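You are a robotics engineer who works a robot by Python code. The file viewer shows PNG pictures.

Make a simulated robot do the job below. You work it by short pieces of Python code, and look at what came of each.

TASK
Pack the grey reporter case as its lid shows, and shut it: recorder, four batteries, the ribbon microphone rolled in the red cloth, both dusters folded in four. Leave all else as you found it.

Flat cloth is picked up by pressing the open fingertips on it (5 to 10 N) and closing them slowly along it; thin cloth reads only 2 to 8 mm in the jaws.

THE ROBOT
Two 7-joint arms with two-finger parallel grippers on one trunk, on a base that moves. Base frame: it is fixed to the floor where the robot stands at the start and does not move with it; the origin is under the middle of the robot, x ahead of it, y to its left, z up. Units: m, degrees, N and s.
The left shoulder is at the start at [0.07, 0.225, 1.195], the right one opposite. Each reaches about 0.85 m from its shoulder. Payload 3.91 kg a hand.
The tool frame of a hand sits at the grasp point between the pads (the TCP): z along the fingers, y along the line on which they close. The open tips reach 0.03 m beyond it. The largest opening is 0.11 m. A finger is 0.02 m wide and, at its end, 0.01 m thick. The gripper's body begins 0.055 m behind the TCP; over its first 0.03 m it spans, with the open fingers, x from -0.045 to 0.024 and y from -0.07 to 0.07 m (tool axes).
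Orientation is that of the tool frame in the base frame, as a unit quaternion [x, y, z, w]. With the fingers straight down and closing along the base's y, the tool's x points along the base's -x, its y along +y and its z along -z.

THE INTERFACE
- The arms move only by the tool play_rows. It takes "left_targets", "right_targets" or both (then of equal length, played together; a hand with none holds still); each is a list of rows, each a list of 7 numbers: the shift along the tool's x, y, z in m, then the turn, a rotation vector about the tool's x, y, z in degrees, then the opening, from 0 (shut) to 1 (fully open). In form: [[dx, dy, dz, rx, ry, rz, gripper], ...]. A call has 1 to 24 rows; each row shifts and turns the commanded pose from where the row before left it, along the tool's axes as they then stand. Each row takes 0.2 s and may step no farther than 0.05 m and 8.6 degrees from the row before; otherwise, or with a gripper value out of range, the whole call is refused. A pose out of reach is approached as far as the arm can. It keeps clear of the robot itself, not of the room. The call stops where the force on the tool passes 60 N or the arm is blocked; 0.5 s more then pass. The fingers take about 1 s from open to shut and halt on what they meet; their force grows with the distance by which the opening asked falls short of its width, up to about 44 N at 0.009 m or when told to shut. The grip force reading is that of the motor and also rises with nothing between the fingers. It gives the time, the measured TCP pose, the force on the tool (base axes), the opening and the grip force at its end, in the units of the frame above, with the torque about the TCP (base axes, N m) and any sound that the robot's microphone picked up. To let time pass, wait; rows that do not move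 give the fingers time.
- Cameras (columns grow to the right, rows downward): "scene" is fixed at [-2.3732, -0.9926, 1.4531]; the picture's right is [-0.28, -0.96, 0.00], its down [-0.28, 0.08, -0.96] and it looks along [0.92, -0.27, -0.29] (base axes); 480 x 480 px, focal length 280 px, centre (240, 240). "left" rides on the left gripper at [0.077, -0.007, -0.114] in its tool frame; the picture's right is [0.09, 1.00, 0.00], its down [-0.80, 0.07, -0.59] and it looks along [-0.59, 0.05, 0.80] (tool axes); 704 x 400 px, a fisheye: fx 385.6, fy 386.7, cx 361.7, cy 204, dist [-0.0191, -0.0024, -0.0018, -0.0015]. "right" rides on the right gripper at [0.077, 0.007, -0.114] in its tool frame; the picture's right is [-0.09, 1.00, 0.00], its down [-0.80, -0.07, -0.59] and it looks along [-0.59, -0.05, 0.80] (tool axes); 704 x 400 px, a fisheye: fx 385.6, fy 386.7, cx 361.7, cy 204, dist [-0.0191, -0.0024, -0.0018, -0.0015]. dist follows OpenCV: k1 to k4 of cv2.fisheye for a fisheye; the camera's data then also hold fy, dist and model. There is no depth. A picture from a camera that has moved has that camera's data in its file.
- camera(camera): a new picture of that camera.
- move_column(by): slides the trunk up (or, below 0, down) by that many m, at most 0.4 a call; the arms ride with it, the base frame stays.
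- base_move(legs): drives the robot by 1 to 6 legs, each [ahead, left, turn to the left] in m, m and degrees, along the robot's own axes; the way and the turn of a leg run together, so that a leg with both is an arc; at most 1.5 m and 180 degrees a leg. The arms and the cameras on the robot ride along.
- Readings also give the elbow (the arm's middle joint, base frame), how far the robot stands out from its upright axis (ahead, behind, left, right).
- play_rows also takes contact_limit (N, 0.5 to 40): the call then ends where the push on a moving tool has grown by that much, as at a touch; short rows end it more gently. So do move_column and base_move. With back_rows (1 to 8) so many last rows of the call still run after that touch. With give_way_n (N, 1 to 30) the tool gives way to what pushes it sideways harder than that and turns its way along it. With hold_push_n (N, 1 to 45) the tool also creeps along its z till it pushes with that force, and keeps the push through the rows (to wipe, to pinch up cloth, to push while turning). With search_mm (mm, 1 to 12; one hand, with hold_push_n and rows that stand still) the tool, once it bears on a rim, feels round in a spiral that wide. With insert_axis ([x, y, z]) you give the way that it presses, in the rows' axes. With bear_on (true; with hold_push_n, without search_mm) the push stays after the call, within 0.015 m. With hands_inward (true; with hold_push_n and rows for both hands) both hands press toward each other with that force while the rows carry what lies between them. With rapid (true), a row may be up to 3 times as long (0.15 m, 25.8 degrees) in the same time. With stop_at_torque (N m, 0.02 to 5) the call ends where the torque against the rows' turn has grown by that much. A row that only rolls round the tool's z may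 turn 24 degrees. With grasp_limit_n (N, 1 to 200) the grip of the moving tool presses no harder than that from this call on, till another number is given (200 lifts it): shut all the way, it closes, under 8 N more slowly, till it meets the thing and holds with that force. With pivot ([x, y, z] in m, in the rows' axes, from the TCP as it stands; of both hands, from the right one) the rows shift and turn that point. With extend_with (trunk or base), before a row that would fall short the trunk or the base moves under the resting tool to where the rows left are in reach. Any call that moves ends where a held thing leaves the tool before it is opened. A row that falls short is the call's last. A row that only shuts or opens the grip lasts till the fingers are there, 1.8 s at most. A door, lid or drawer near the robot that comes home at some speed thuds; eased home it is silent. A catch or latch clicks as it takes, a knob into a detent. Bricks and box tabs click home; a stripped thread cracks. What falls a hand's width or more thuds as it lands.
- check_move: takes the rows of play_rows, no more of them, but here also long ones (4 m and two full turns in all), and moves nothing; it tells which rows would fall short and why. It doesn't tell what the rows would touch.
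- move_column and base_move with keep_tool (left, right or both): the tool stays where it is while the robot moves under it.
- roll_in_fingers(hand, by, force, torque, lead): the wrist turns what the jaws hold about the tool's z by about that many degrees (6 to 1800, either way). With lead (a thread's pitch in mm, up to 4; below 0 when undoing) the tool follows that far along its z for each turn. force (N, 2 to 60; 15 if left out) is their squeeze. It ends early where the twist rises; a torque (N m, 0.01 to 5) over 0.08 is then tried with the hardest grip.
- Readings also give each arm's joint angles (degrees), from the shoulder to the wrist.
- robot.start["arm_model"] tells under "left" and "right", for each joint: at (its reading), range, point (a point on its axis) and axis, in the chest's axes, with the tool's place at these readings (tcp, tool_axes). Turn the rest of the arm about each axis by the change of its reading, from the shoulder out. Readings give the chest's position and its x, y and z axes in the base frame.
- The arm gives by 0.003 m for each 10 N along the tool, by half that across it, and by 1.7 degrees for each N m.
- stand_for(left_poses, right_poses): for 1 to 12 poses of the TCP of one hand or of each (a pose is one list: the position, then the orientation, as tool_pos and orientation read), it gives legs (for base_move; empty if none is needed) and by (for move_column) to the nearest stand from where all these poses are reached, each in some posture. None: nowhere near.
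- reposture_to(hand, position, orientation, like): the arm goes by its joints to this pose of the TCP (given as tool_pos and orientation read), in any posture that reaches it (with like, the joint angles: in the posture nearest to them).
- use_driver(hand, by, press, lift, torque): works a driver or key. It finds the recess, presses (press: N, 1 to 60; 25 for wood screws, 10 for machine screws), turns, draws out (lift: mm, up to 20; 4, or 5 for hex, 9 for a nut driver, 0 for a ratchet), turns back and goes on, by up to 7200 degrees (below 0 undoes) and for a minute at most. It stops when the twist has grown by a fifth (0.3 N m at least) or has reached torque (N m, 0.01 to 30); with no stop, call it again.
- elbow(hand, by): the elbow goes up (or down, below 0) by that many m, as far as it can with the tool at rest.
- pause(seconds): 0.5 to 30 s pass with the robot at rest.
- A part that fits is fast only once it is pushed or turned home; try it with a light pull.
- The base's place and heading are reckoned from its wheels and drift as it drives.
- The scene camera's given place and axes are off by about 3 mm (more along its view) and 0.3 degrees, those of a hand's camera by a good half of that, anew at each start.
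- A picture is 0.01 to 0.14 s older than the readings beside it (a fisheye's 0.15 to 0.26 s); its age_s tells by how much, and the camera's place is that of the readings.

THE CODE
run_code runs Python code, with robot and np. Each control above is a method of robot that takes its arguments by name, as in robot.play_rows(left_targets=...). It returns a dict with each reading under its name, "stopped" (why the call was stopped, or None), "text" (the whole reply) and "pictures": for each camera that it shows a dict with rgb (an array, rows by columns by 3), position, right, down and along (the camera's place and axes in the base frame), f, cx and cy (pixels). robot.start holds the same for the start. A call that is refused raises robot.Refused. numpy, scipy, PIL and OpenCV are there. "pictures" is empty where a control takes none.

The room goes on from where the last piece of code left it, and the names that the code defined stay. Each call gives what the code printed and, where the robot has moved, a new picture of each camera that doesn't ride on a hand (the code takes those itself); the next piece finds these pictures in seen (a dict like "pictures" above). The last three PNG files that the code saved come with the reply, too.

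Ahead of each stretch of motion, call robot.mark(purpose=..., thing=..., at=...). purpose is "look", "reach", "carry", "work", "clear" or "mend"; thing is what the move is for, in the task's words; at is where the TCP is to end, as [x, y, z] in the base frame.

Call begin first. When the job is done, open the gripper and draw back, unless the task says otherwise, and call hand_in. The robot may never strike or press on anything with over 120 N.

Request:
begin()

```text
The code runs in /workdir/runs/start0.
time: 0.0
left_tool_pos: [0.4406, -0.053, 1.0375]
left_orientation: [0.0, 1.0, 0.001, -0.001]
left_contact_force: [0.0, 0.0, 0.0]
left_torque: [0.0, 0.0, 0.0]
left_gripper_width: 0.1099
left_finger_force: 0.0
left_joint angles: [146.5, -8.6, -135.1, 98.2, -27.0, 48.3, -158.1]
left_elbow: [0.244, 0.166, 1.433]
right_tool_pos: [0.3748, -0.3896, 0.9621]
right_orientation: [-0.001, 1.0, -0.001, 0.001]
right_contact_force: [0.0, 0.0, 0.0]
right_torque: [0.0, 0.0, 0.0]
right_gripper_width: 0.1099
right_finger_force: 0.1
right_joint angles: [-13.3, 113.0, 6.7, 120.6, -71.8, 15.0, 127.0]
right_elbow: [0.117, -0.5, 1.307]
trunk travel left (down, up): [-0.69, 0.25]
robot x, y, heading: [-0.0003, 0.0048, -0.0]
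stands out: [0.49, 0.26, 0.28, 0.58]
chest position: [0.004, -0.0026, 1.1948]
chest axes: [[1.0, 0.0, -0.0033], [0.0, 1.0, 0.0022], [0.0033, -0.0022, 1.0]]
at 0 s; pictures: scene
```

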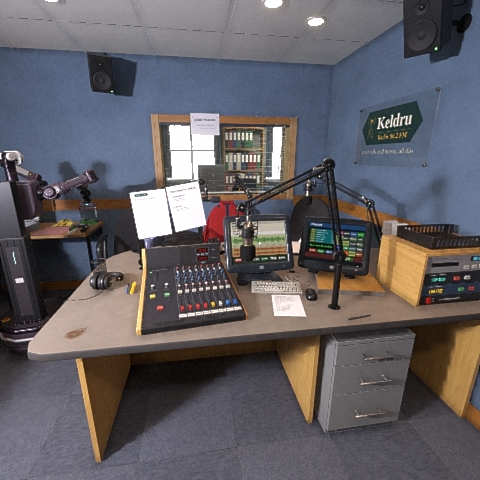

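```python
from PIL import Image
import json
print(robot.start.keys())
def save(p,name,scale=1):
    im=Image.fromarray(p['rgb'])
    if scale!=1: im=im.resize((int(im.width*scale),int(im.height*scale)),Image.LANCZOS)
    im.save(name)
L=robot.camera(camera='left'); R=robot.camera(camera='right')
print(L['text'])
pl=L['pictures']['left']; pr=R['pictures']['right']
print({k:v for k,v in pl.items() if k!='rgb'})
save(pl,'l.png',2); save(pr,'r.png',2)
s=robot.start['pictures']['scene']
Image.fromarray(s['rgb'][140:320,0:180]).resize((900,900),Image.LANCZOS).save('s.png')
print(robot.start['arm_model'])
```

```text
dict_keys(['stopped', 'text', 'time', 'left_tool_pos', 'left_orientation', 'left_contact_force', 'left_torque', 'left_gripper_width', 'left_finger_force', 'left_joint angles', 'left_elbow', 'right_tool_pos', 'right_orientation', 'right_contact_force', 'right_torque', 'right_gripper_width', 'right_finger_force', 'right_joint angles', 'right_elbow', 'trunk travel left (down, up)', 'robot x, y, heading', 'stands out', 'chest position', 'chest axes', 'pictures', 'arm_model'])
taken
{'position': array([ 0.3636, -0.0609,  1.1516]), 'right': array([-0.0897,  0.996 ,  0.002 ]), 'down': array([0.8013, 0.0709, 0.594 ]), 'along': array([ 0.5916,  0.0549, -0.8044]), 'f': 385.6, 'cx': 361.7, 'cy': 204.0, 'fy': 386.7, 'dist': array([-0.0191, -0.0024, -0.0018, -0.0015]), 'model': 'fisheye', 'age_s': 0.166}
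{'left': {'at': [146.49, -8.62, -135.09, 98.17, -27.0, 48.3, -158.07], 'range': [[-66.0, 170.0], [-23.0, 147.0], [-147.0, 147.0], [2.0, 144.0], [-84.0, 84.0], [-115.0, 115.0], [-172.0, 172.0]], 'point': [[0.066, 0.1576, 0.0001], [0.066, 0.2276, -0.0001], [0.1149, 0.2143, 0.0743], [0.2396, 0.1692, 0.2383], [0.3805, -0.0269, 0.0856], [0.4327, -0.0479, 0.0361], [0.433, -0.0481, -0.0189]], 'axis': [[0.0, -1.0, 0.0022], [-0.8356, 0.0012, 0.5493], [-0.5431, 0.1481, -0.8265], [0.6483, 0.6996, -0.3006], [-0.6134, 0.2459, -0.7505], [0.3728, 0.9279, -0.0007], [-0.0053, 0.0028, 1.0]], 'slides': [False, False, False, False, False, False, False], 'tcp': [0.4337, -0.0485, -0.1539], 'tool_axes': [[-1.0, -0.0008, -0.0053], [-0.0007, 1.0, -0.0028], [0.0053, -0.0028, -1.0]]}, 'right': {'at': [-13.25, 113.05, 6.7, 120.58, -71.81, 15.02, 127.01], 'range': [[-66.0, 170.0], [-23.0, 147.0], [-147.0, 147.0], [2.0, 144.0], [-84.0, 84.0], [-115.0, 115.0], [-172.0, 172.0]], 'point': [[0.066, -0.1524, 0.0008], [0.066, -0.2224, 0.0009], [0.074, -0.3051, 0.0354], [0.1124, -0.4973, 0.1135], [0.3545, -0.3682, 0.0339], [0.3668, -0.3842, -0.0384], [0.3673, -0.3845, -0.0934]], 'axis': [[0.0, -1.0, 0.0022], [-0.9741, 0.0005, 0.226], [0.0885, -0.9193, 0.3834], [0.093, 0.3909, 0.9157], [0.5807, -0.7684, 0.269], [0.7974, 0.6035, 0.0023], [0.008, -0.0067, -0.9999]], 'slides': [False, False, False, False, False, False, False], 'tcp': [0.3684, -0.3855, -0.2284], 'tool_axes': [[-1.0, -0.0019, -0.008], [-0.0019, 1.0, -0.0068], [0.008, -0.0067, -0.9999]]}}
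at 0 s; pictures: l.png, r.png, s.png
```

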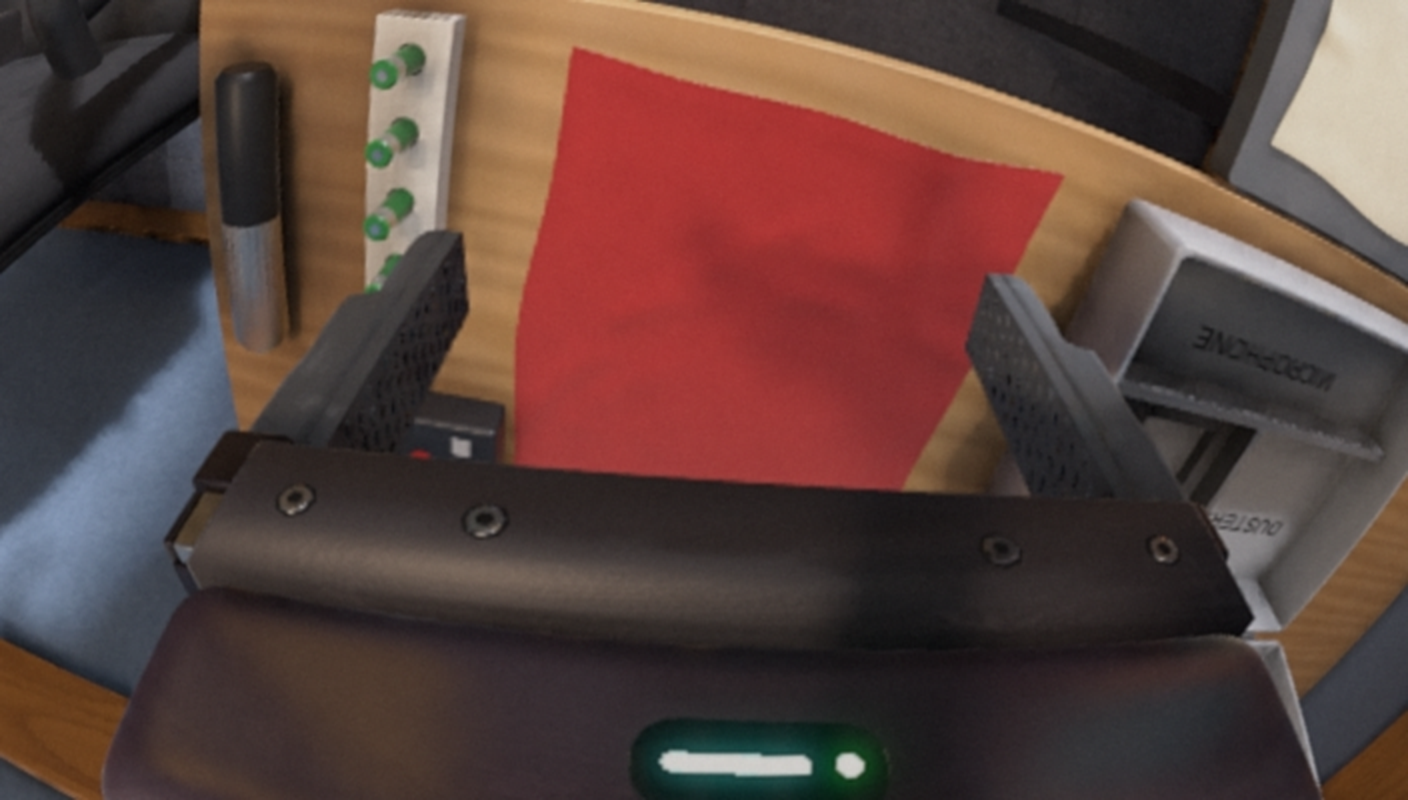

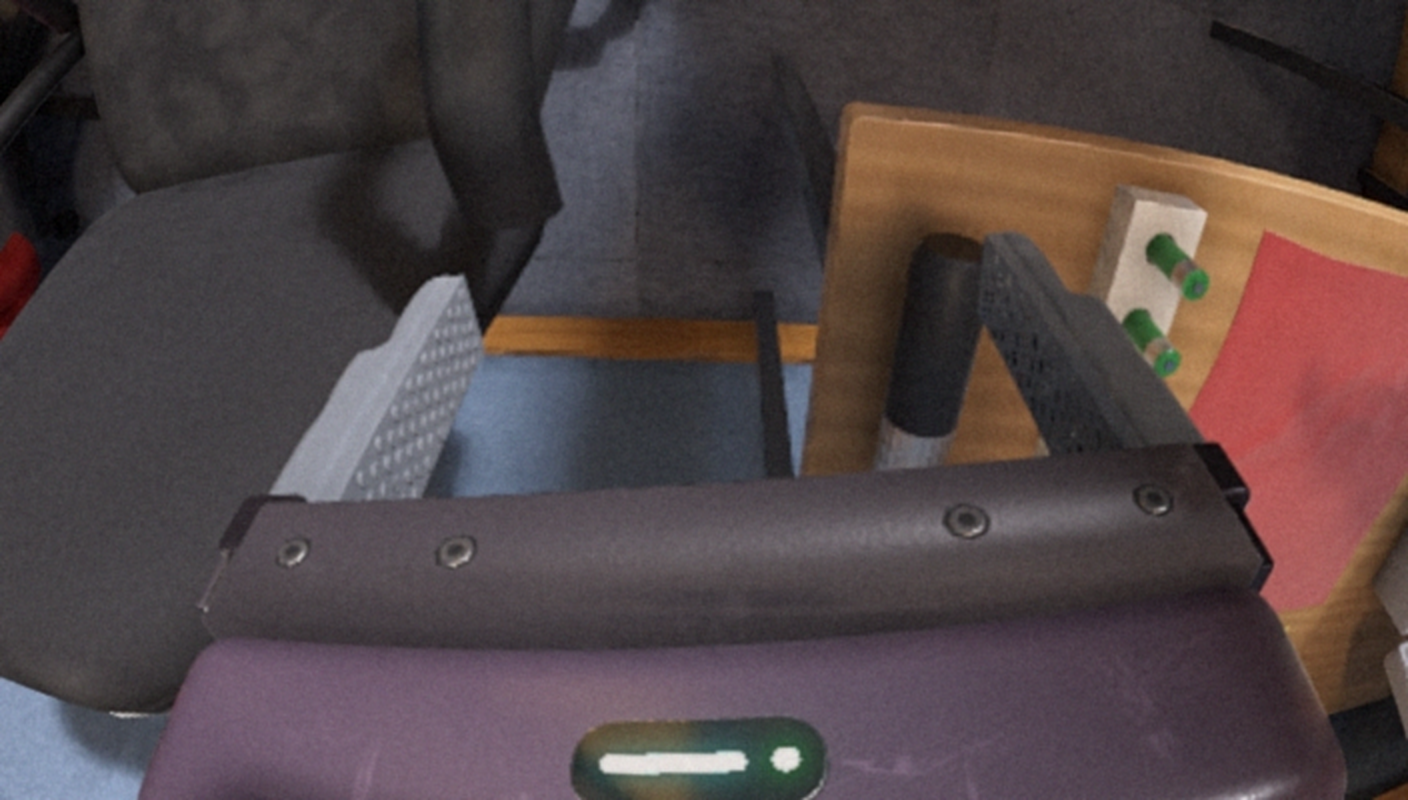

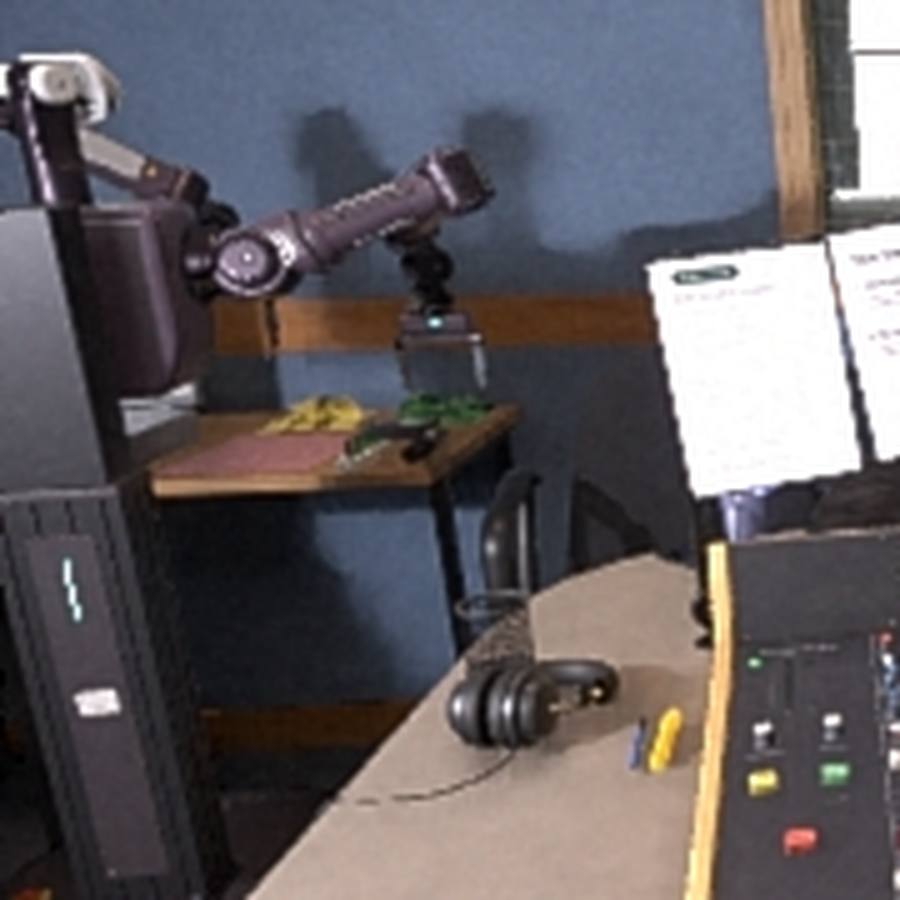

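```python
import cv2
from scipy.spatial.transform import Rotation as Rot
def ray(p,u,v):
    if p.get('model')=='fisheye':
        K=np.array([[p['f'],0,p['cx']],[0,p['fy'],p['cy']],[0,0,1]])
        xd=(u-p['cx'])/p['f']; yd=(v-p['cy'])/p['fy']
        td=np.hypot(xd,yd); th=td; k=p['dist']
        for i in range(20):
            th=td/(1+k[0]*th**2+k[1]*th**4+k[2]*th**6+k[3]*th**8)
        s=np.sin(th)/td if td>1e-9 else 1
        d=np.array([xd*s,yd*s,np.cos(th)])
    else:
        d=np.array([(u-p['cx'])/p['f'],(v-p['cy'])/p['f'],1.]); d/=np.linalg.norm(d)
    return d[0]*np.array(p['right'])+d[1]*np.array(p['down'])+d[2]*np.array(p['along'])
def proj(p,P):
    P=np.asarray(P,float); d=P-np.array(p['position'])
    x=d@np.array(p['right']); y=d@np.array(p['down']); z=d@np.array(p['along'])
    if p.get('model')=='fisheye':
        r=np.hypot(x,y); th=np.arctan2(r,z); k=p['dist']
        td=th*(1+k[0]*th**2+k[1]*th**4+k[2]*th**6+k[3]*th**8)
        td=np.where(th>1.35,10,td)
        s=td/np.maximum(r,1e-12)
        return np.stack([p['cx']+p['f']*x*s,p['cy']+p['fy']*y*s],-1)
    return np.stack([p['cx']+p['f']*x/z,p['cy']+p['f']*y/z],-1)
def onz(p,u,v,z):
    d=ray(p,u,v); o=np.array(p['position']); return o+d*(z-o[2])/d[2]
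def tri(*obs):
    A=np.zeros((3,3)); b=np.zeros(3); rs=[]
    for p,u,v in obs:
        d=ray(p,u,v); o=np.array(p['position']); M=np.eye(3)-np.outer(d,d); A+=M; b+=M@o; rs.append((M,o))
    X=np.linalg.solve(A,b)
    return X,[round(float(np.linalg.norm(M@(X-o))),4) for M,o in rs]
def top(p,z,x0,x1,y0,y1,res=0.001,grid=0.05,name=None):
    # up=+x, left=+y
    xs=np.arange(x1,x0,-res); ys=np.arange(y1,y0,-res)
    X,Y=np.meshgrid(xs,ys,indexing='ij')
    uv=proj(p,np.stack([X,Y,np.full_like(X,z)],-1)).astype(np.float32)
    im=cv2.remap(p['rgb'],uv[...,0],uv[...,1],cv2.INTER_CUBIC)
    im=np.ascontiguousarray(im)
    if grid:
        ov=im.copy()
        for x in np.arange(np.ceil(x0/grid)*grid,x1,grid):
            r=int(round((x1-x)/res)); cv2.line(ov,(0,r),(im.shape[1],r),(0,255,255),1)
        for y in np.arange(np.ceil(y0/grid)*grid,y1,grid):
            c=int(round((y1-y)/res)); cv2.line(ov,(c,0),(c,im.shape[0]),(0,255,255),1)
        im=cv2.addWeighted(ov,0.3,im,0.7,0)
        for x in np.arange(np.ceil(x0/grid)*grid,x1,grid):
            r=int(round((x1-x)/res)); cv2.putText(im,'%.2f'%x,(2,r-2),0,0.4,(255,255,0),1)
        for y in np.arange(np.ceil(y0/grid)*grid,y1,grid):
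            c=int(round((y1-y)/res)); cv2.putText(im,'%.2f'%y,(c+2,12),0,0.4,(255,255,0),1)
    if name: Image.fromarray(im).save(name)
    return im
print(tri((pl,286.5,23.5),(pr,632.5,116)))
print(tri((pl,191.5,37),(pr,598,143)))
print(tri((pl,189,77),(pr,584,181)))
print(tri((pl,188,6),(pr,559,93)))
pl0,pr0=pl,pr
```

```text
(array([ 0.43066295, -0.12641932,  0.78043572]), [0.0006, 0.0006])
(array([ 0.4321375 , -0.20305761,  0.83284642]), [0.0005, 0.0005])
(array([ 0.46948897, -0.20812308,  0.83286658]), [0.0001, 0.0001])
(array([ 0.40772682, -0.22453588,  0.78931169]), [0.0007, 0.0007])
at 0 s; pictures: none, as the robot has not moved
```

```python
top(pl,0.78,0.3,0.9,-0.45,0.55,0.0008,name='a.png');top(pr,0.78,0.3,0.9,-0.45,0.55,0.0008,name='b.png')
s=robot.start['pictures']['scene']
for uv in [(30,239.5),(86,234.5),(104,221.5),(63,222),(89,222)]: print(uv,onz(s,*uv,0.78))
```

```text
(30, 239.5) [0.29765394 0.07989896 0.78      ]
(86, 234.5) [ 0.34068697 -0.33844929  0.78      ]
(104, 221.5) [ 0.86656809 -0.40550157  0.78      ]
(63, 222) [0.96258574 0.01170885 0.78      ]
(89, 222) [ 0.88512061 -0.25542764  0.78      ]
at 0 s; pictures: a.png, b.png
```

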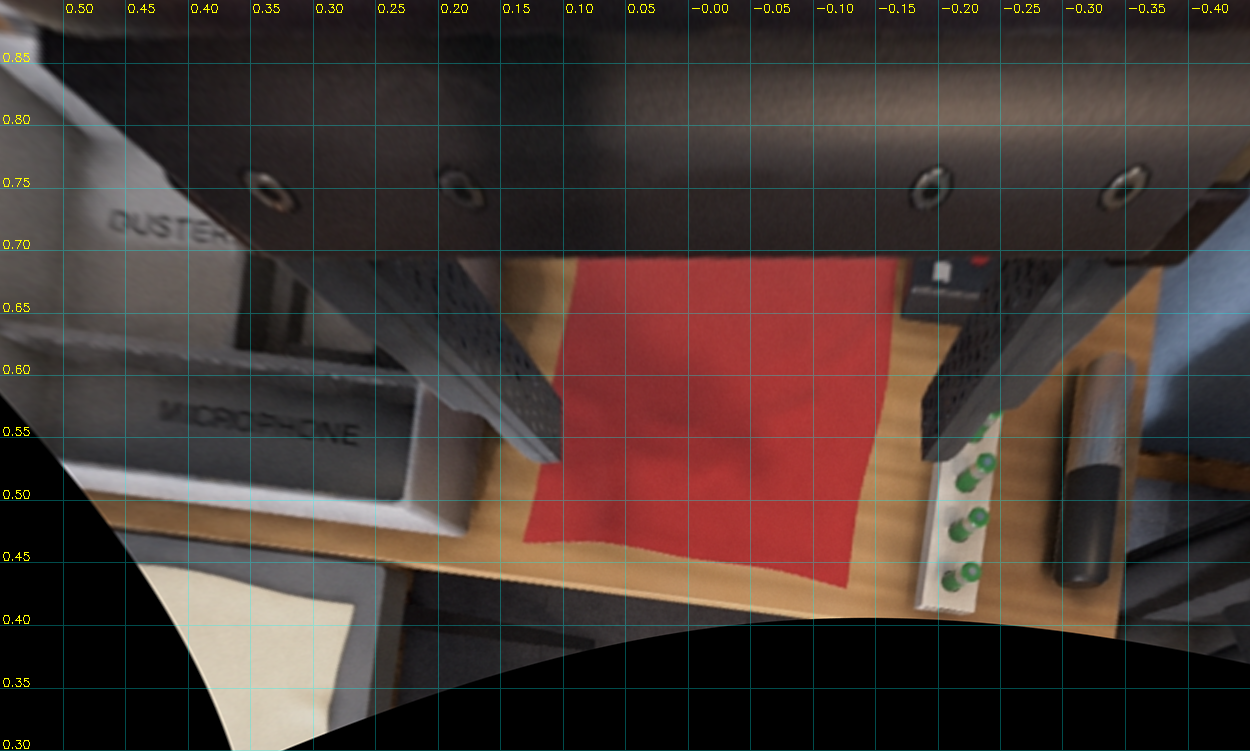

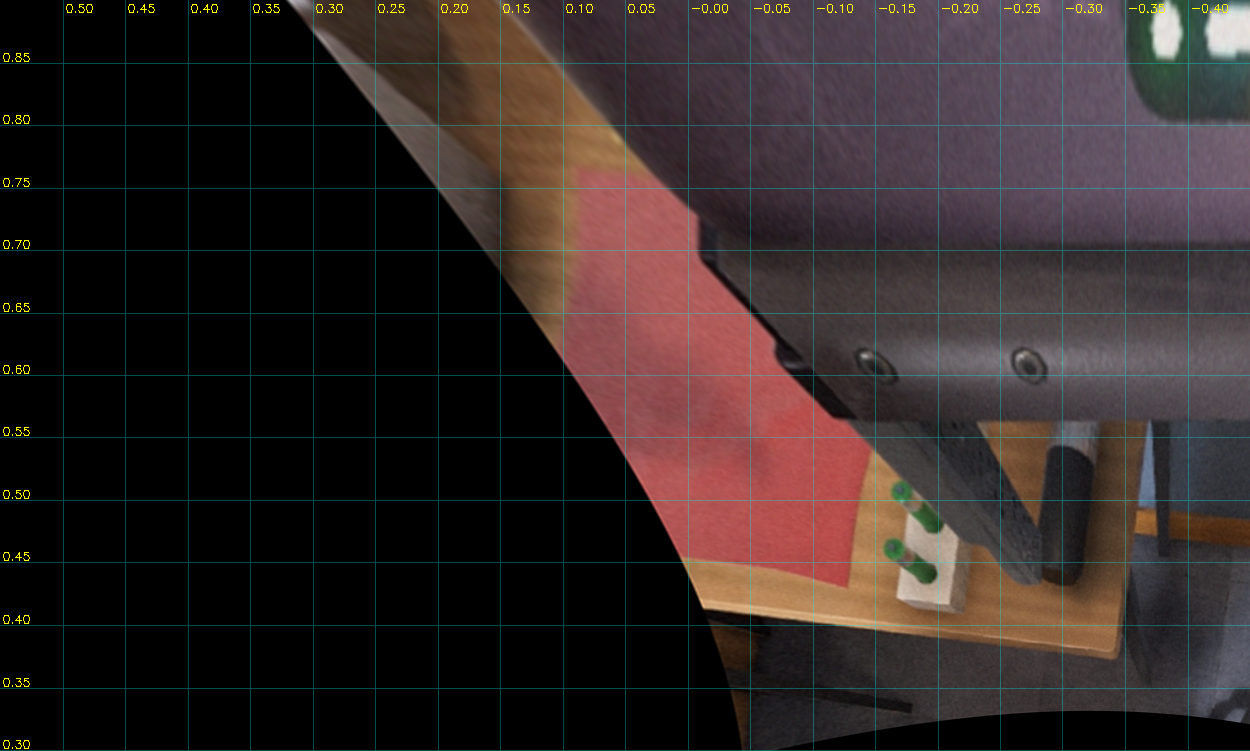

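```python
from scipy.spatial.transform import Slerp
R0=Rot.from_matrix(np.diag([-1.,1,-1]))
def ori(yaw=0,tilt=0,roll=0):
    # tilt>0: fingers point away from camera side (forward at yaw 0); roll>0: fingers point to +y (at yaw 0)
    return Rot.from_euler('z',yaw,degrees=True)*Rot.from_euler('x',roll,degrees=True)*Rot.from_euler('y',-tilt,degrees=True)*R0
ST={'last':robot.start,'grip':{'left':1.0,'right':1.0}}
def upd(r):
    if 'left_tool_pos' in r: ST['last']=r
    return r
def pose(h):
    r=ST['last']; return np.array(r[h+'_tool_pos'],float),Rot.from_quat(r[h+'_orientation'])
def show(r=None,hs=('left','right')):
    r=r or ST['last']
    print('t',r['time'],'stopped:',r['stopped'])
    for h in hs:
        R=Rot.from_quat(r[h+'_orientation']).as_matrix()
        print(h,'p',np.round(r[h+'_tool_pos'],4),'z',np.round(R[:,2],3),'y',np.round(R[:,1],3),'F',r[h+'_contact_force'],'w',r[h+'_gripper_width'],'gf',r[h+'_finger_force'],'\n   q',r[h+'_joint angles'],'elb',r[h+'_elbow'])
    known=set(robot.start.keys())
    for k in r:
        if k not in known: print('  *',k,r[k])
    for line in r['text'].split('\n'):
        if line.split(':')[0] not in r: print('  >',line)
def dense(h,wps,start=None,g0=None,blend=0.03,N=400):
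    p,R=start or pose(h); g=ST['grip'][h] if g0 is None else g0
    Ps=[p];Rs=[R];Gs=[g]
    for w in wps:
        Ps.append(np.array(w[0],float) if w[0] is not None else Ps[-1]); Rs.append(w[1] if len(w)>1 and w[1] is not None else Rs[-1]); Gs.append(w[2] if len(w)>2 and w[2] is not None else Gs[-1])
    return Ps,Rs,Gs
def seglen(Ps,Rs,Gs,v,w):
    return np.array([max(np.linalg.norm(Ps[i+1]-Ps[i])/v,np.degrees((Rs[i].inv()*Rs[i+1]).magnitude())/w,abs(Gs[i+1]-Gs[i])/0.3,1e-3) for i in range(len(Ps)-1)])
def sample(Ps,Rs,Gs,T,n,ease=True,blend=0.5):
    tt=np.concatenate([[0],np.cumsum(T)]); tot=tt[-1]
    u=np.arange(n+1)/n
    if ease and n>=4:
        a=min(0.3,1.5/n); vm=1/(1-a)
        u=np.where(u<a,vm*u**2/(2*a),np.where(u>1-a,1-vm*(1-u)**2/(2*a),vm*(u-a/2)))
    ts=u*tot; sl=Slerp(tt,Rot.concatenate(Rs)); Pa=np.array(Ps); out=[]
    for t in ts:
        b=min(blend,t,tot-t); b=max(b,0)
        tw=np.clip(t+np.linspace(-b,b,9),0,tot)
        P=np.array([np.interp(tw,tt,Pa[:,k]).mean() for k in range(3)])
        out.append((P,sl(np.clip(tw,0,tot)).mean(),float(np.interp(t,tt,Gs))))
    return out
def torows(S):
    rows=[]
    for (p0,r0,_),(p1,r1,g) in zip(S[:-1],S[1:]):
        rows.append([*map(float,r0.inv().apply(p1-p0)),*map(float,np.degrees((r0.inv()*r1).as_rotvec())),float(np.clip(g,0,1))])
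    return rows
def okrows(rows): return all(np.linalg.norm(r[:3])<0.0495 and np.linalg.norm(r[3:6])<8.5 for r in rows)
def plan(left=None,right=None,v=0.045,w=8.0,ease=True,blend=0.6,n=None,starts={}):
    D={h:dense(h,x,starts.get(h)) for h,x in (('left',left),('right',right)) if x}
    T={h:seglen(*D[h],v,w) for h in D}
    if len(D)==2 and len(T['left'])==len(T['right']):
        m=np.maximum(T['left'],T['right']); T={h:m for h in D}
    tot=max(T[h].sum() for h in D)
    if n is None: n=max(1,int(np.ceil(tot+(1.2 if ease and tot>2.5 else 0)-1e-6)))
    while True:
        rows={h:torows(sample(*D[h],T[h],n,ease,blend)) for h in D}
        if all(okrows(x) for x in rows.values()): return rows
        n+=1
def play(rows,**kw):
    n=len(next(iter(rows.values()))); r=None
    k=int(np.ceil(n/24)); sz=int(np.ceil(n/k))
    for i in range(0,n,sz):
        r=upd(robot.play_rows(**{h+'_targets':x[i:i+sz] for h,x in rows.items()},**kw))
        for h,x in rows.items(): ST['grip'][h]=x[i:i+sz][-1][6]
        if r['stopped']: print('STOPPED',r['stopped']); break
    return r
def go(left=None,right=None,v=0.045,w=8.0,ease=True,blend=0.6,n=None,**kw):
    return play(plan(left,right,v,w,ease,blend,n),**kw)
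def chk(left=None,right=None,**k):
    a={}
    for h,x in (('left',left),('right',right)):
        if x:
            Ps,Rs,Gs=dense(h,x); a[h+'_targets']=torows(list(zip(Ps,Rs,Gs)))
    r=robot.check_move(**a); print(r['text']); return r
def cam(h,name=None,scale=2):
    p=robot.camera(camera=h)['pictures'][h]
    if name:
        im=Image.fromarray(p['rgb']); im=im.resize((int(im.width*scale),int(im.height*scale)),Image.LANCZOS); im.save(name)
    PICS.append(p)
    return p
PICS=[pl0,pr0]
lw=[([0.42,0.25,1.18],ori(0,25))]; rw=[([0.50,-0.18,1.13],ori(0,18))]
chk(lw,rw)
print(len(plan(lw,rw)['left']))
```

```text
left hand would fall short: row 1 (row 1: joint 1, 3, 7 at its end (1 is at the shoulder); short by 0.157 m and 12.0 degrees; another posture of the arm reaches the last pose; with extend_with the robot looks for a place from which the rows are in reach)
9
at 0 s; pictures: scene
```

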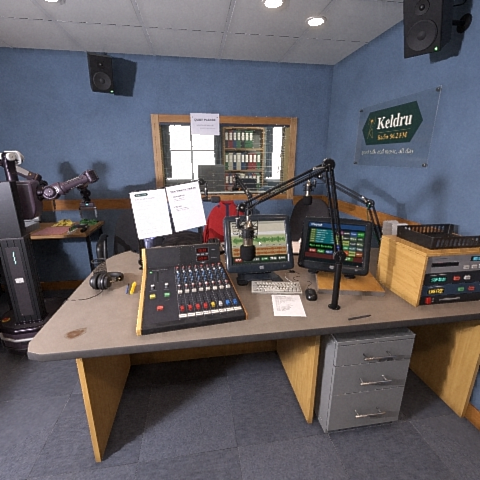

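```python
from scipy.optimize import least_squares
AM=robot.start['arm_model']
def chest(r=None):
    r=r or ST['last']; return np.array(r['chest position']),np.array(r['chest axes']).T
def fk_c(h,q,pts=False):
    m=AM[h]; R=np.eye(3); t=np.zeros(3); P=[];A=[]
    for i in range(7):
        a=np.array(m['axis'][i]); a=a/np.linalg.norm(a); p=np.array(m['point'][i])
        P.append(R@p+t); A.append(R@a)
        Ri=cv2.Rodrigues(a*np.radians(q[i]-m['at'][i]))[0]
        t=R@(p-Ri@p)+t; R=R@Ri
    tcp=R@np.array(m['tcp'])+t; Rt=R@np.array(m['tool_axes']).T
    return (tcp,Rt,np.array(P),np.array(A)) if pts else (tcp,Rt)
def fk(h,q,ch=None):
    c,C=ch or chest(); p,R,P,A=fk_c(h,q,True); return c+C@p,C@R,c+P@C.T
def ik(h,p,R,q0,ch=None,wq=0.00005,qref=None):
    c,C=ch or chest(); pc=C.T@(np.array(p)-c); Rc=C.T@R.as_matrix()
    rg=np.array(AM[h]['range']); mid=rg.mean(1); half=(rg[:,1]-rg[:,0])/2
    def f(q):
        a,B=fk_c(h,q); e=cv2.Rodrigues(Rc.T@B)[0].ravel()
        return np.concatenate([a-pc,e*0.2,0.003*((q-mid)/half)**3,wq*0.2*(q-np.array(q0))])
    s=least_squares(f,np.clip(q0,rg[:,0]+.1,rg[:,1]-.1),bounds=(rg[:,0],rg[:,1]),x_scale=50,max_nfev=60)
    return s.x,np.linalg.norm(s.fun[:6]),np.min(np.minimum(s.x-rg[:,0],rg[:,1]-s.x))
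def iks(h,p,R,ch=None,n=12):
    rg=np.array(AM[h]['range']); rs=np.random.RandomState(0); out=[]
    for i in range(n):
        q,e,m=ik(h,p,R,rs.uniform(rg[:,0],rg[:,1])*0.8,ch,wq=0)
        if e<0.003 and not any(np.abs(q-o[0]).max()<10 for o in out): out.append((q,e,m))
    return sorted(out,key=lambda o:-o[2])
print(fk('left',robot.start['left_joint angles'])[0],fk('right',robot.start['right_joint angles'])[0])
for h,p,R in [('left',[0.42,0.25,1.18],ori(0,25)),('left',[0.6,0.3,0.85],ori(0)),('left',[0.6,0.3,0.85],ori(-90)),('left',[0.6,0.3,0.85],ori(90)),('left',[0.6,0.3,0.85],ori(180)),('left',[0.45,-0.2,0.85],ori(0)),('right',[0.6,-0.2,0.8],ori(0)),('right',[0.55,0.25,0.85],ori(0)),('right',[0.85,-0.2,0.8],ori(0))]:
    print(h,p,np.round(R.as_quat(),2))
    for q,e,m in iks(h,p,R): print('   ',np.round(q),round(e,4),round(m),np.round(fk(h,q)[2][3],2))
```

```text
[ 0.43713772 -0.05056542  1.03934559] [ 0.37140572 -0.38739448  0.96390476]
left [0.42, 0.25, 1.18] [0.   0.98 0.   0.22]
    [ -0. 131.  35. 128. -67.  30. 155.] 0.0001 16 [0.09 0.44 1.4 ]
left [0.6, 0.3, 0.85] [0. 1. 0. 0.]
    [  94.   32. -117.   58.  -70.   15.  118.] 0.0 14 [0.33 0.37 1.2 ]
    [  34.    6.    2.   72.   14. -107.  -19.] 0.0 8 [0.25 0.26 0.96]
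left [0.6, 0.3, 0.85] [0.71 0.71 0.   0.  ]
    [  95.   32. -120.   59.  -68.   17.   30.] 0.0 16 [0.33 0.37 1.21]
    [101. -13. 132.  63.  57.  26. 125.] 0.0 10 [0.36 0.17 1.24]
    [  34.    4.    8.   72.   -4. -106.  -95.] 0.0 9 [0.25 0.25 0.96]
left [0.6, 0.3, 0.85] [-0.71  0.71  0.    0.  ]
    [  98.   30. -127.   61.  -63.   22. -146.] 0.0001 20 [0.34 0.36 1.22]
    [ 99. -14. 128.  62.  61.  24. -52.] 0.0 9 [0.36 0.17 1.23]
    [  34.    6.    1.   72.   18. -107.   69.] 0.0 8 [0.25 0.26 0.96]
left [0.6, 0.3, 0.85] [-1.  0.  0.  0.]
    [  95.   32. -120.   59.  -68.   17.  -60.] 0.0 16 [0.33 0.37 1.21]
    [ 99. -14. 128.  62.  61.  24.  38.] 0.0 9 [0.36 0.17 1.23]
    [  38.   10.  -10.   66.   48. -109.  136.] 0.0001 6 [0.27 0.27 0.97]
    [  40.    0.   24.   65.  -53. -109. -148.] 0.0001 6 [0.28 0.23 0.98]
left [0.45, -0.2, 0.85] [0. 1. 0. 0.]
right [0.6, -0.2, 0.8] [0. 1. 0. 0.]
    [  85.   21. -111.   54.  -69.    9.  125.] 0.0 15 [ 0.36 -0.31  1.16]
    [  32.   -1.   -8.   67.   23. -100.  -15.] 0.0 15 [ 0.25 -0.22  0.95]
    [  93.  -23.  130.   59.   57.   22. -131.] 0.0002 0 [ 0.35 -0.12  1.2 ]
right [0.55, 0.25, 0.85] [0. 1. 0. 0.]
right [0.85, -0.2, 0.8] [0. 1. 0. 0.]
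at 0 s; pictures: none, as the robot has not moved
```

```python
lw=[([0.43,0.10,1.13],ori(90,0,20)*Rot.identity()),([0.42,0.28,1.20],ori(180,-55))]
lw[0]=([0.44,0.10,1.12],Rot.from_euler('y',-25,degrees=True)*ori(90))
rw=[([0.50,-0.2,1.12],ori(0,16))]
chk(lw,rw)
for q,e,m in iks('left',*lw[1]): print('   ',np.round(q),round(e,4),round(m),np.round(fk('left',q)[2][3],2))
```

```text
Traceback (most recent call last):
  File "code6", line 5, in <module>
    chk(lw,rw)
    ~~~^^^^^^^
  File "code4", line 77, in chk
    r=robot.check_move(**a); print(r['text']); return r
Refused: give rows for one hand, or as many for the one as for the other
at 0 s; pictures: none, as the robot has not moved
```

```python
rw=[([0.44,-0.30,1.05],ori(0,8)),([0.50,-0.2,1.12],ori(0,16))]
def chk(left=None,right=None,**k):
    a={}
    for h,x in (('left',left),('right',right)):
        if x:
            Ps,Rs,Gs=dense(h,x); a[h+'_targets']=torows(list(zip(Ps,Rs,Gs)))
    r=robot.check_move(**a); print('CHECK:',r['text']); return r
chk(lw,rw)
for q,e,m in iks('left',*lw[1]): print('   ',np.round(q),round(e,4),round(m),np.round(fk('left',q)[2][3],2))
```

```text
CHECK: left hand would fall short: row 2 (row 2: joint 4, 5 at its end (1 is at the shoulder); short by 0.006 m and 3.0 degrees; the last pose is in reach with the trunk moved by -0.05 m; with extend_with the robot looks for a place from which the rows are in reach)
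    [ -7.  98.  55. 144. -83.  -3. -30.] 0.0016 0 [0.09 0.52 1.25]
    [ 166.   83. -118.  144.  -84.   -4.  -30.] 0.0014 0 [0.09 0.52 1.25]
at 0 s; pictures: scene
```

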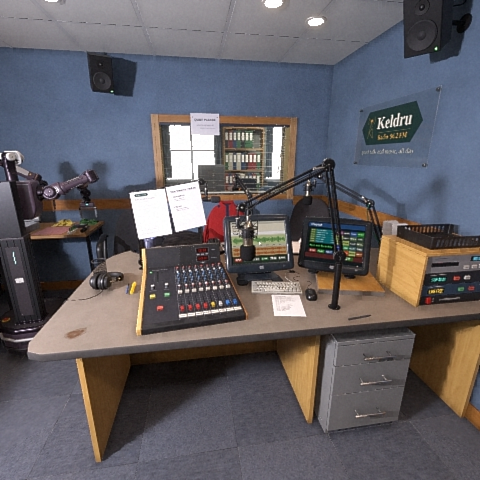

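```python
lw[1]=([0.51,0.30,1.16],ori(180,-52))
r=chk(lw,rw)
if 'short' not in r['text']:
    robot.mark(purpose='look',thing='grey reporter case and its lid',at=[0.51,0.30,1.16])
    go(lw,rw); show()
    pl=cam('left','l.png'); pr=cam('right','r.png')
```

```text
CHECK: every row is in reach
t 7.4 stopped: None
left p [0.5084 0.3014 1.16  ] z [ 0.79   0.    -0.613] y [ 0. -1.  0.] F [1.3, -0.7, -2.2] w 0.1099 gf 0.0 
   q [148.3, 78.4, -120.2, 129.4, -70.0, -14.2, -41.8] elb [0.119, 0.515, 1.255]
right p [ 0.4993 -0.1992  1.1209] z [ 0.271 -0.004 -0.962] y [ 0.003  1.    -0.004] F [-0.3, 0.8, 0.8] w 0.1099 gf 0.1 
   q [-33.4, 140.8, 52.2, 109.7, -70.7, 25.3, 154.6] elb [0.214, -0.402, 1.391]
  * left joints allow a turn about the tool's z of [130.0, -210.0]
  * right joints allow a turn about the tool's z of [20.0, -330.0]
at 7 s; pictures: scene, l.png, r.png
```

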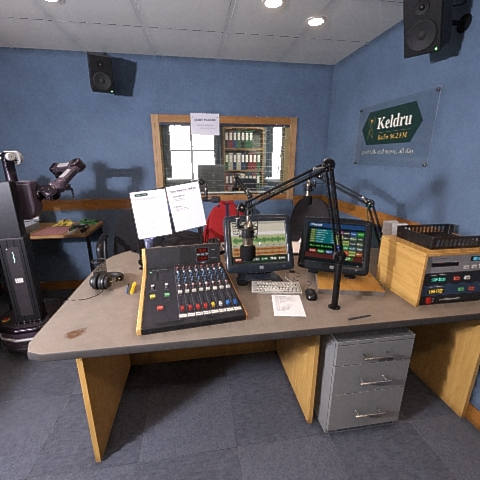

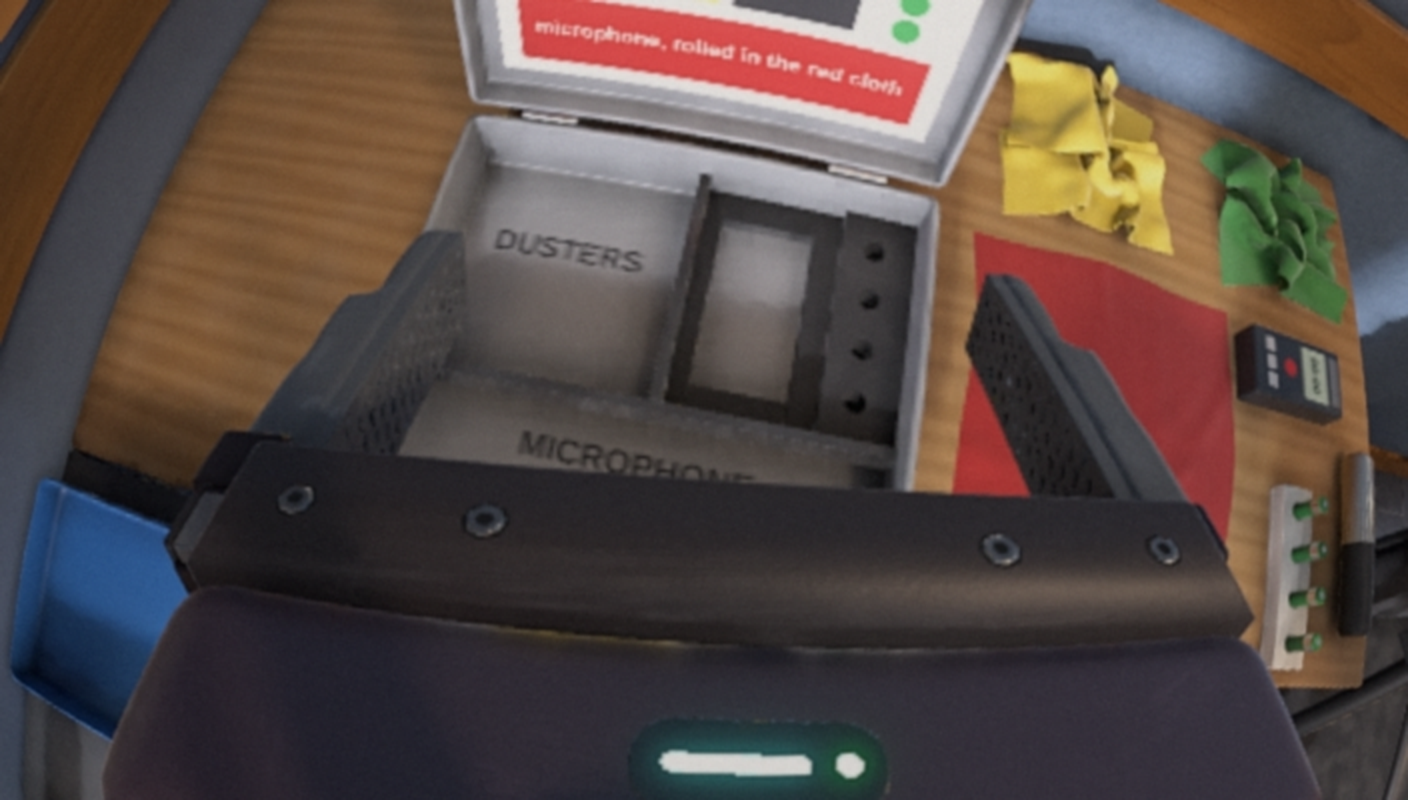

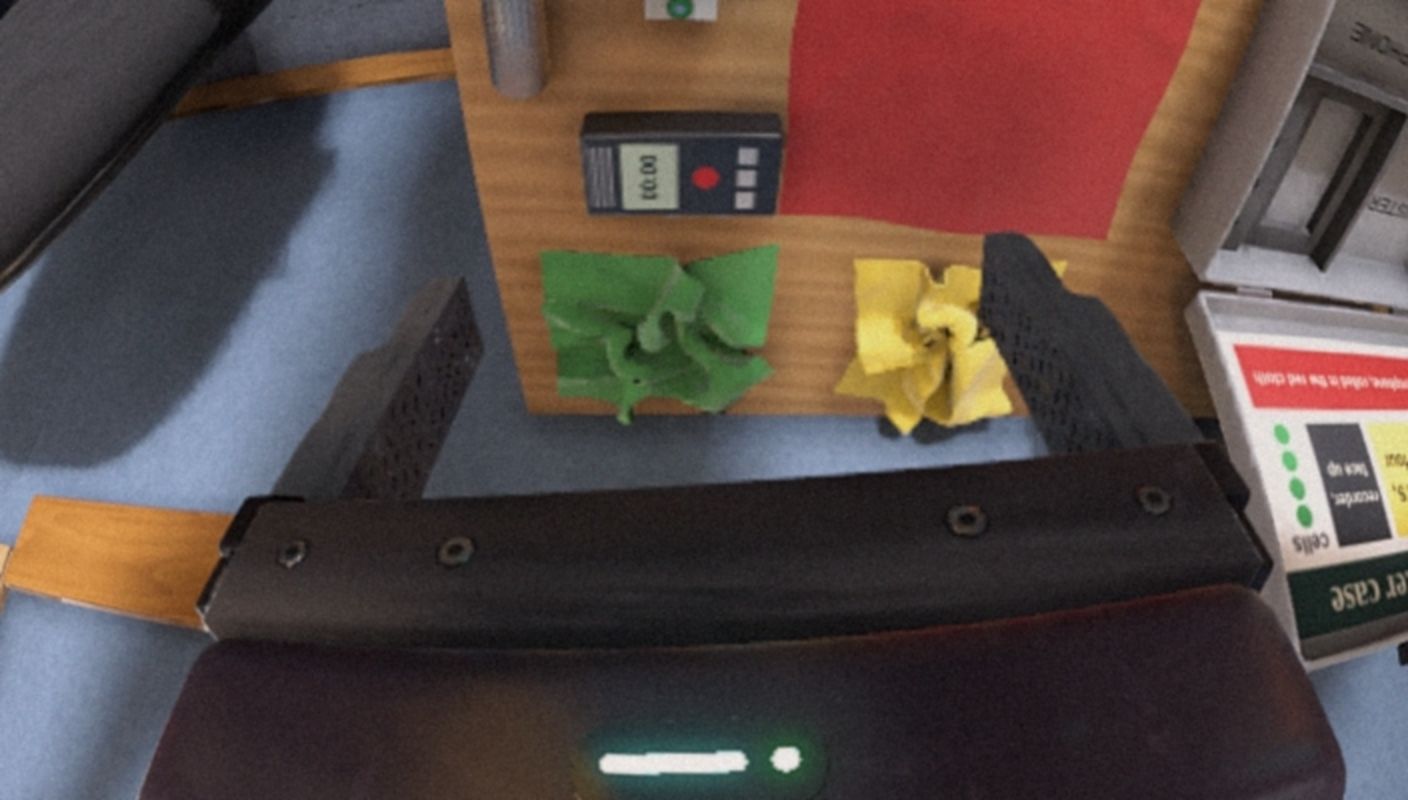

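```python
pl1,pr1=pl,pr
top(pl,0.78,0.3,1.15,-0.45,0.95,0.001,name='a.png');top(pr,0.78,0.5,1.1,-0.45,0.35,0.0006,name='b.png')
Image.fromarray(pr['rgb'][130:350,570:704][::-1,::-1]).resize((134*5,220*5),Image.LANCZOS).save('c.png')
```

```text
at 7 s; pictures: a.png, b.png, c.png
```

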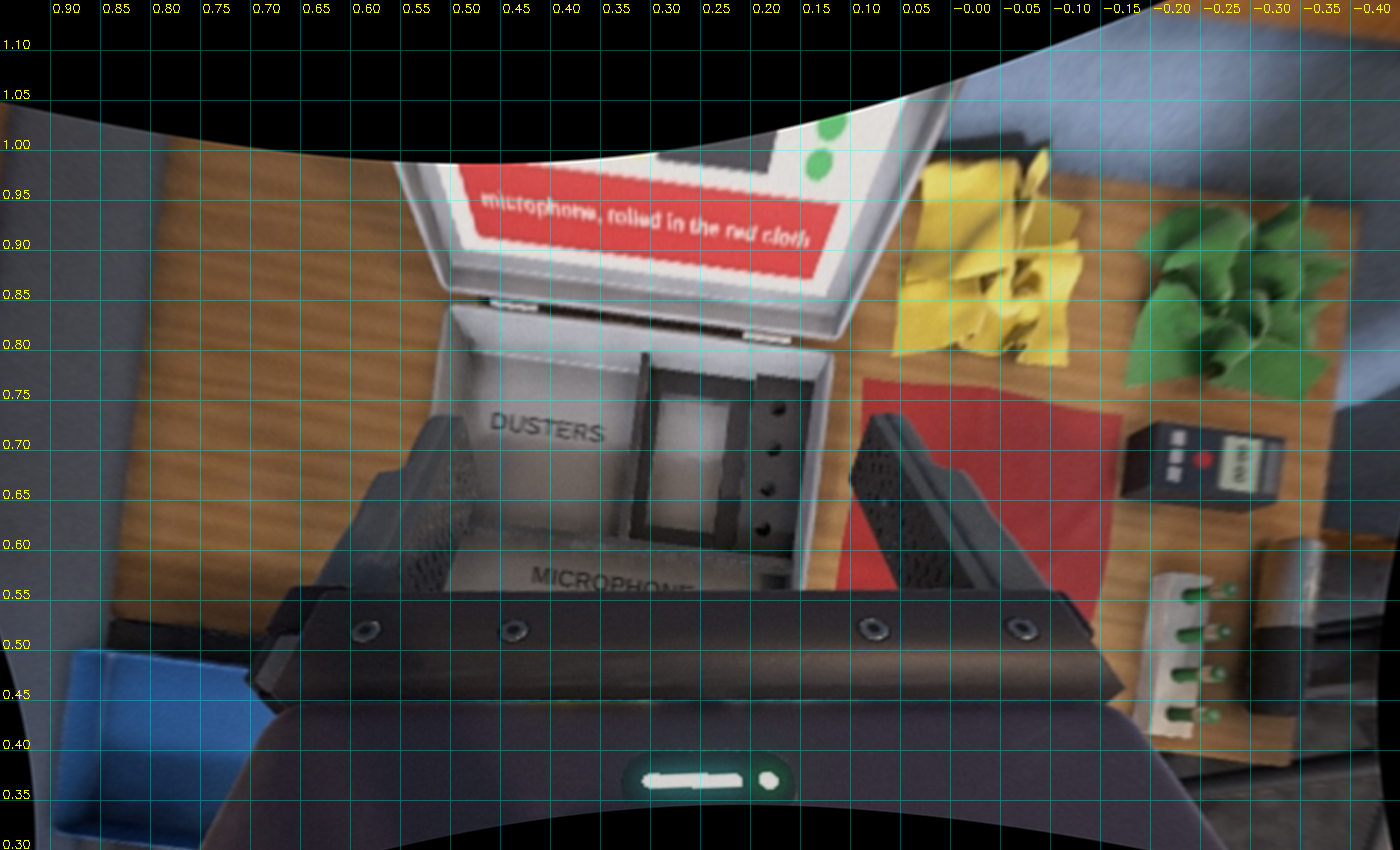

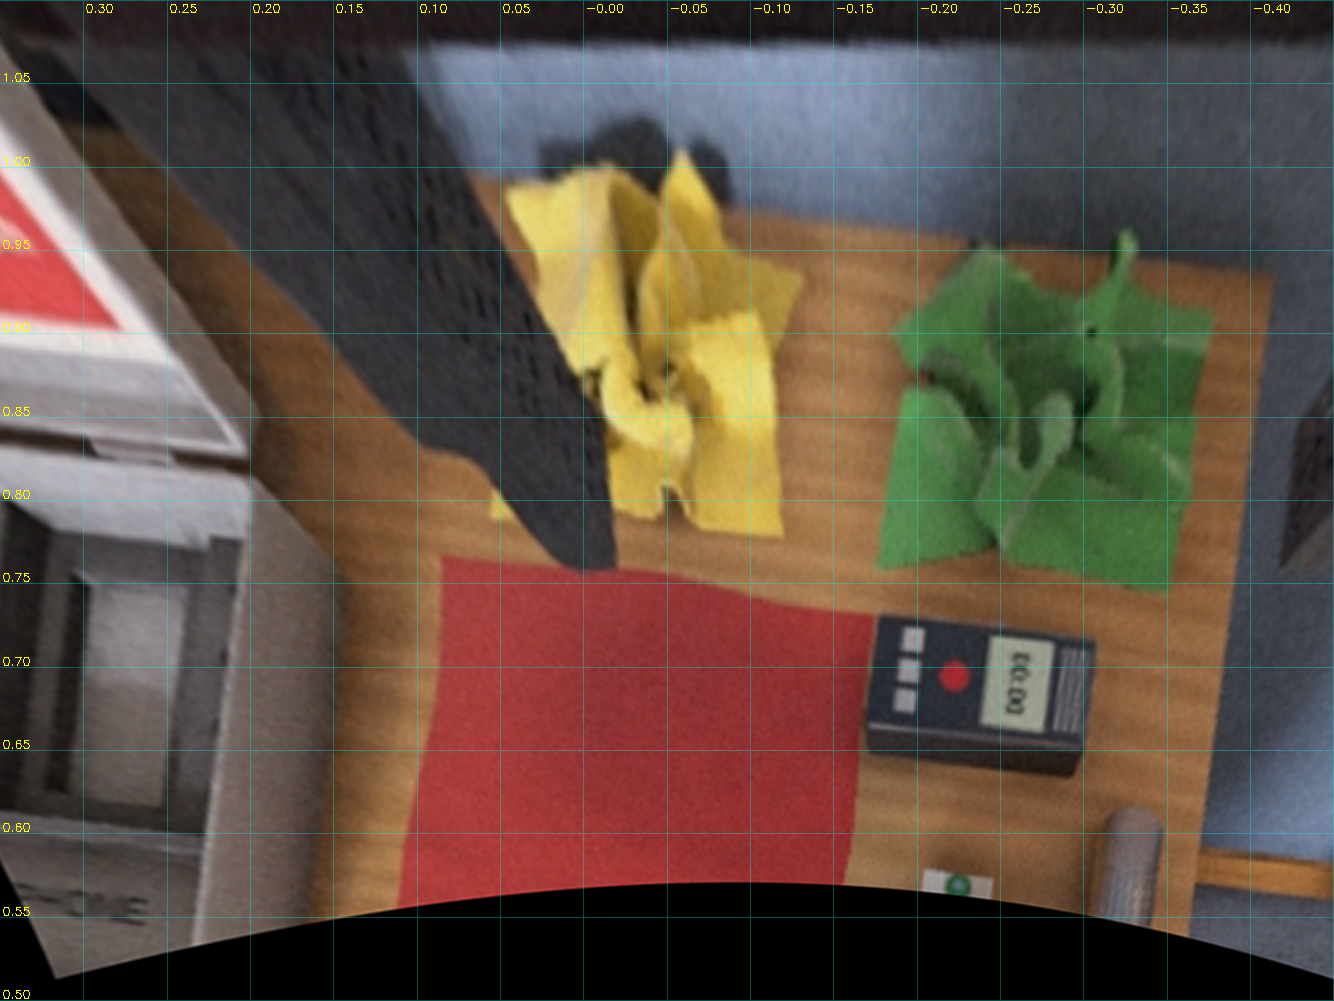

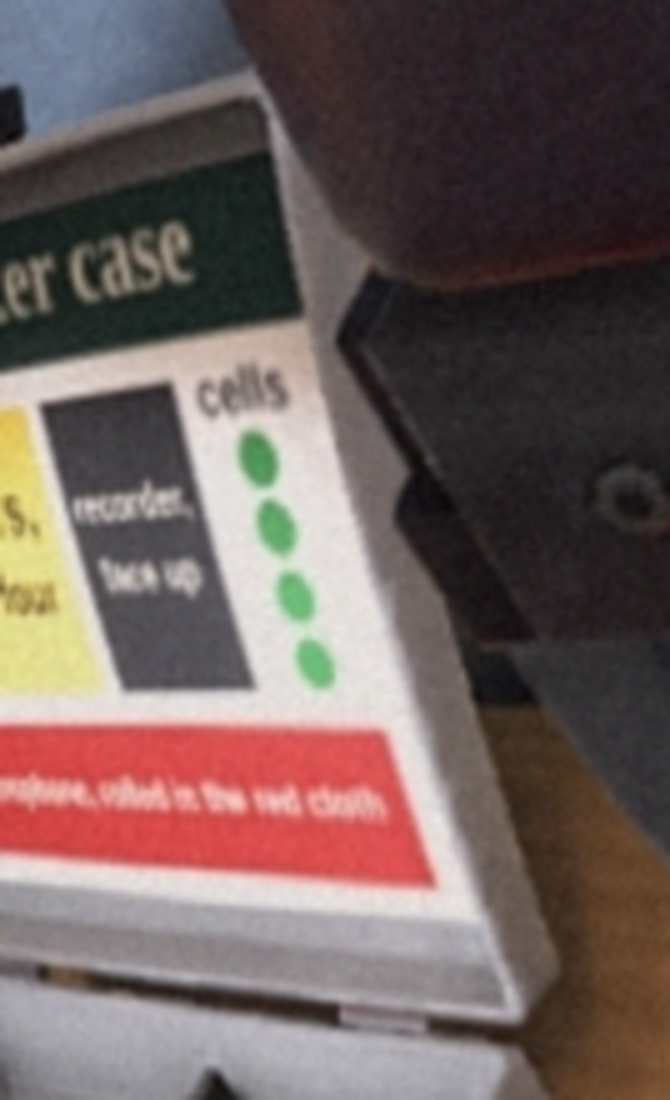

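```python
def crop(p,u0,u1,v0,v1,s=5,name=None,step=10,pts=None,gamma=1.0):
    a=p['rgb'][v0:v1,u0:u1]
    if gamma!=1: a=(255*(a/255.)**gamma).astype(np.uint8)
    im=np.array(Image.fromarray(a).resize(((u1-u0)*s,(v1-v0)*s),Image.BICUBIC))
    for u in range((u0//step+1)*step,u1,step):
        c=int((u-u0+0.5)*s); cv2.line(im,(c,0),(c,6),(255,255,0),1); cv2.line(im,(c,im.shape[0]-6),(c,im.shape[0]),(255,255,0),1)
        if u%(2*step)==0: cv2.putText(im,str(u),(c-12,18),0,0.4,(255,255,0),1)
    for v in range((v0//step+1)*step,v1,step):
        c=int((v-v0+0.5)*s); cv2.line(im,(0,c),(6,c),(255,255,0),1)
        if v%(2*step)==0: cv2.putText(im,str(v),(8,c+4),0,0.4,(255,255,0),1)
    if pts is not None:
        for L in pts:
            uv=proj(p,np.array(L,float).reshape(-1,3)); q=((uv-[u0,v0]+0.5)*s)
            if len(q)==1: cv2.drawMarker(im,tuple(int(round(x)) for x in q[0]),(255,0,255),cv2.MARKER_CROSS,9,1)
            else: cv2.polylines(im,[np.round(q*8).astype(np.int32)],False,(0,255,255),1,cv2.LINE_AA,3)
    if name: Image.fromarray(im).save(name)
    return im
def line(*P,n=12):
    P=np.array(P,float); return np.concatenate([np.linspace(P[i],P[i+1],n) for i in range(len(P)-1)])
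sc=seen['scene']
circ=lambda r,z,c=(0,0):[[c[0]+r*np.cos(a),c[1]+r*np.sin(a),z] for a in np.linspace(0,2*np.pi,40)]
crop(sc,0,130,140,370,5,'s.png',pts=[circ(0.28,0.0),circ(0.28,0.25),line([0,0,0],[0,0,1.3]),line([0.15,-0.12,0.8],[0.15,-0.12,1.3])],gamma=0.6)
crop(pl1,200,500,30,260,5,'a.png',gamma=0.8)
crop(pr1,560,704,0,200,6,'b.png',gamma=0.8)
print(ST['last']['stands out'])
```

```text
[0.54, 0.26, 0.59, 0.48]
at 7 s; pictures: s.png, a.png, b.png
```

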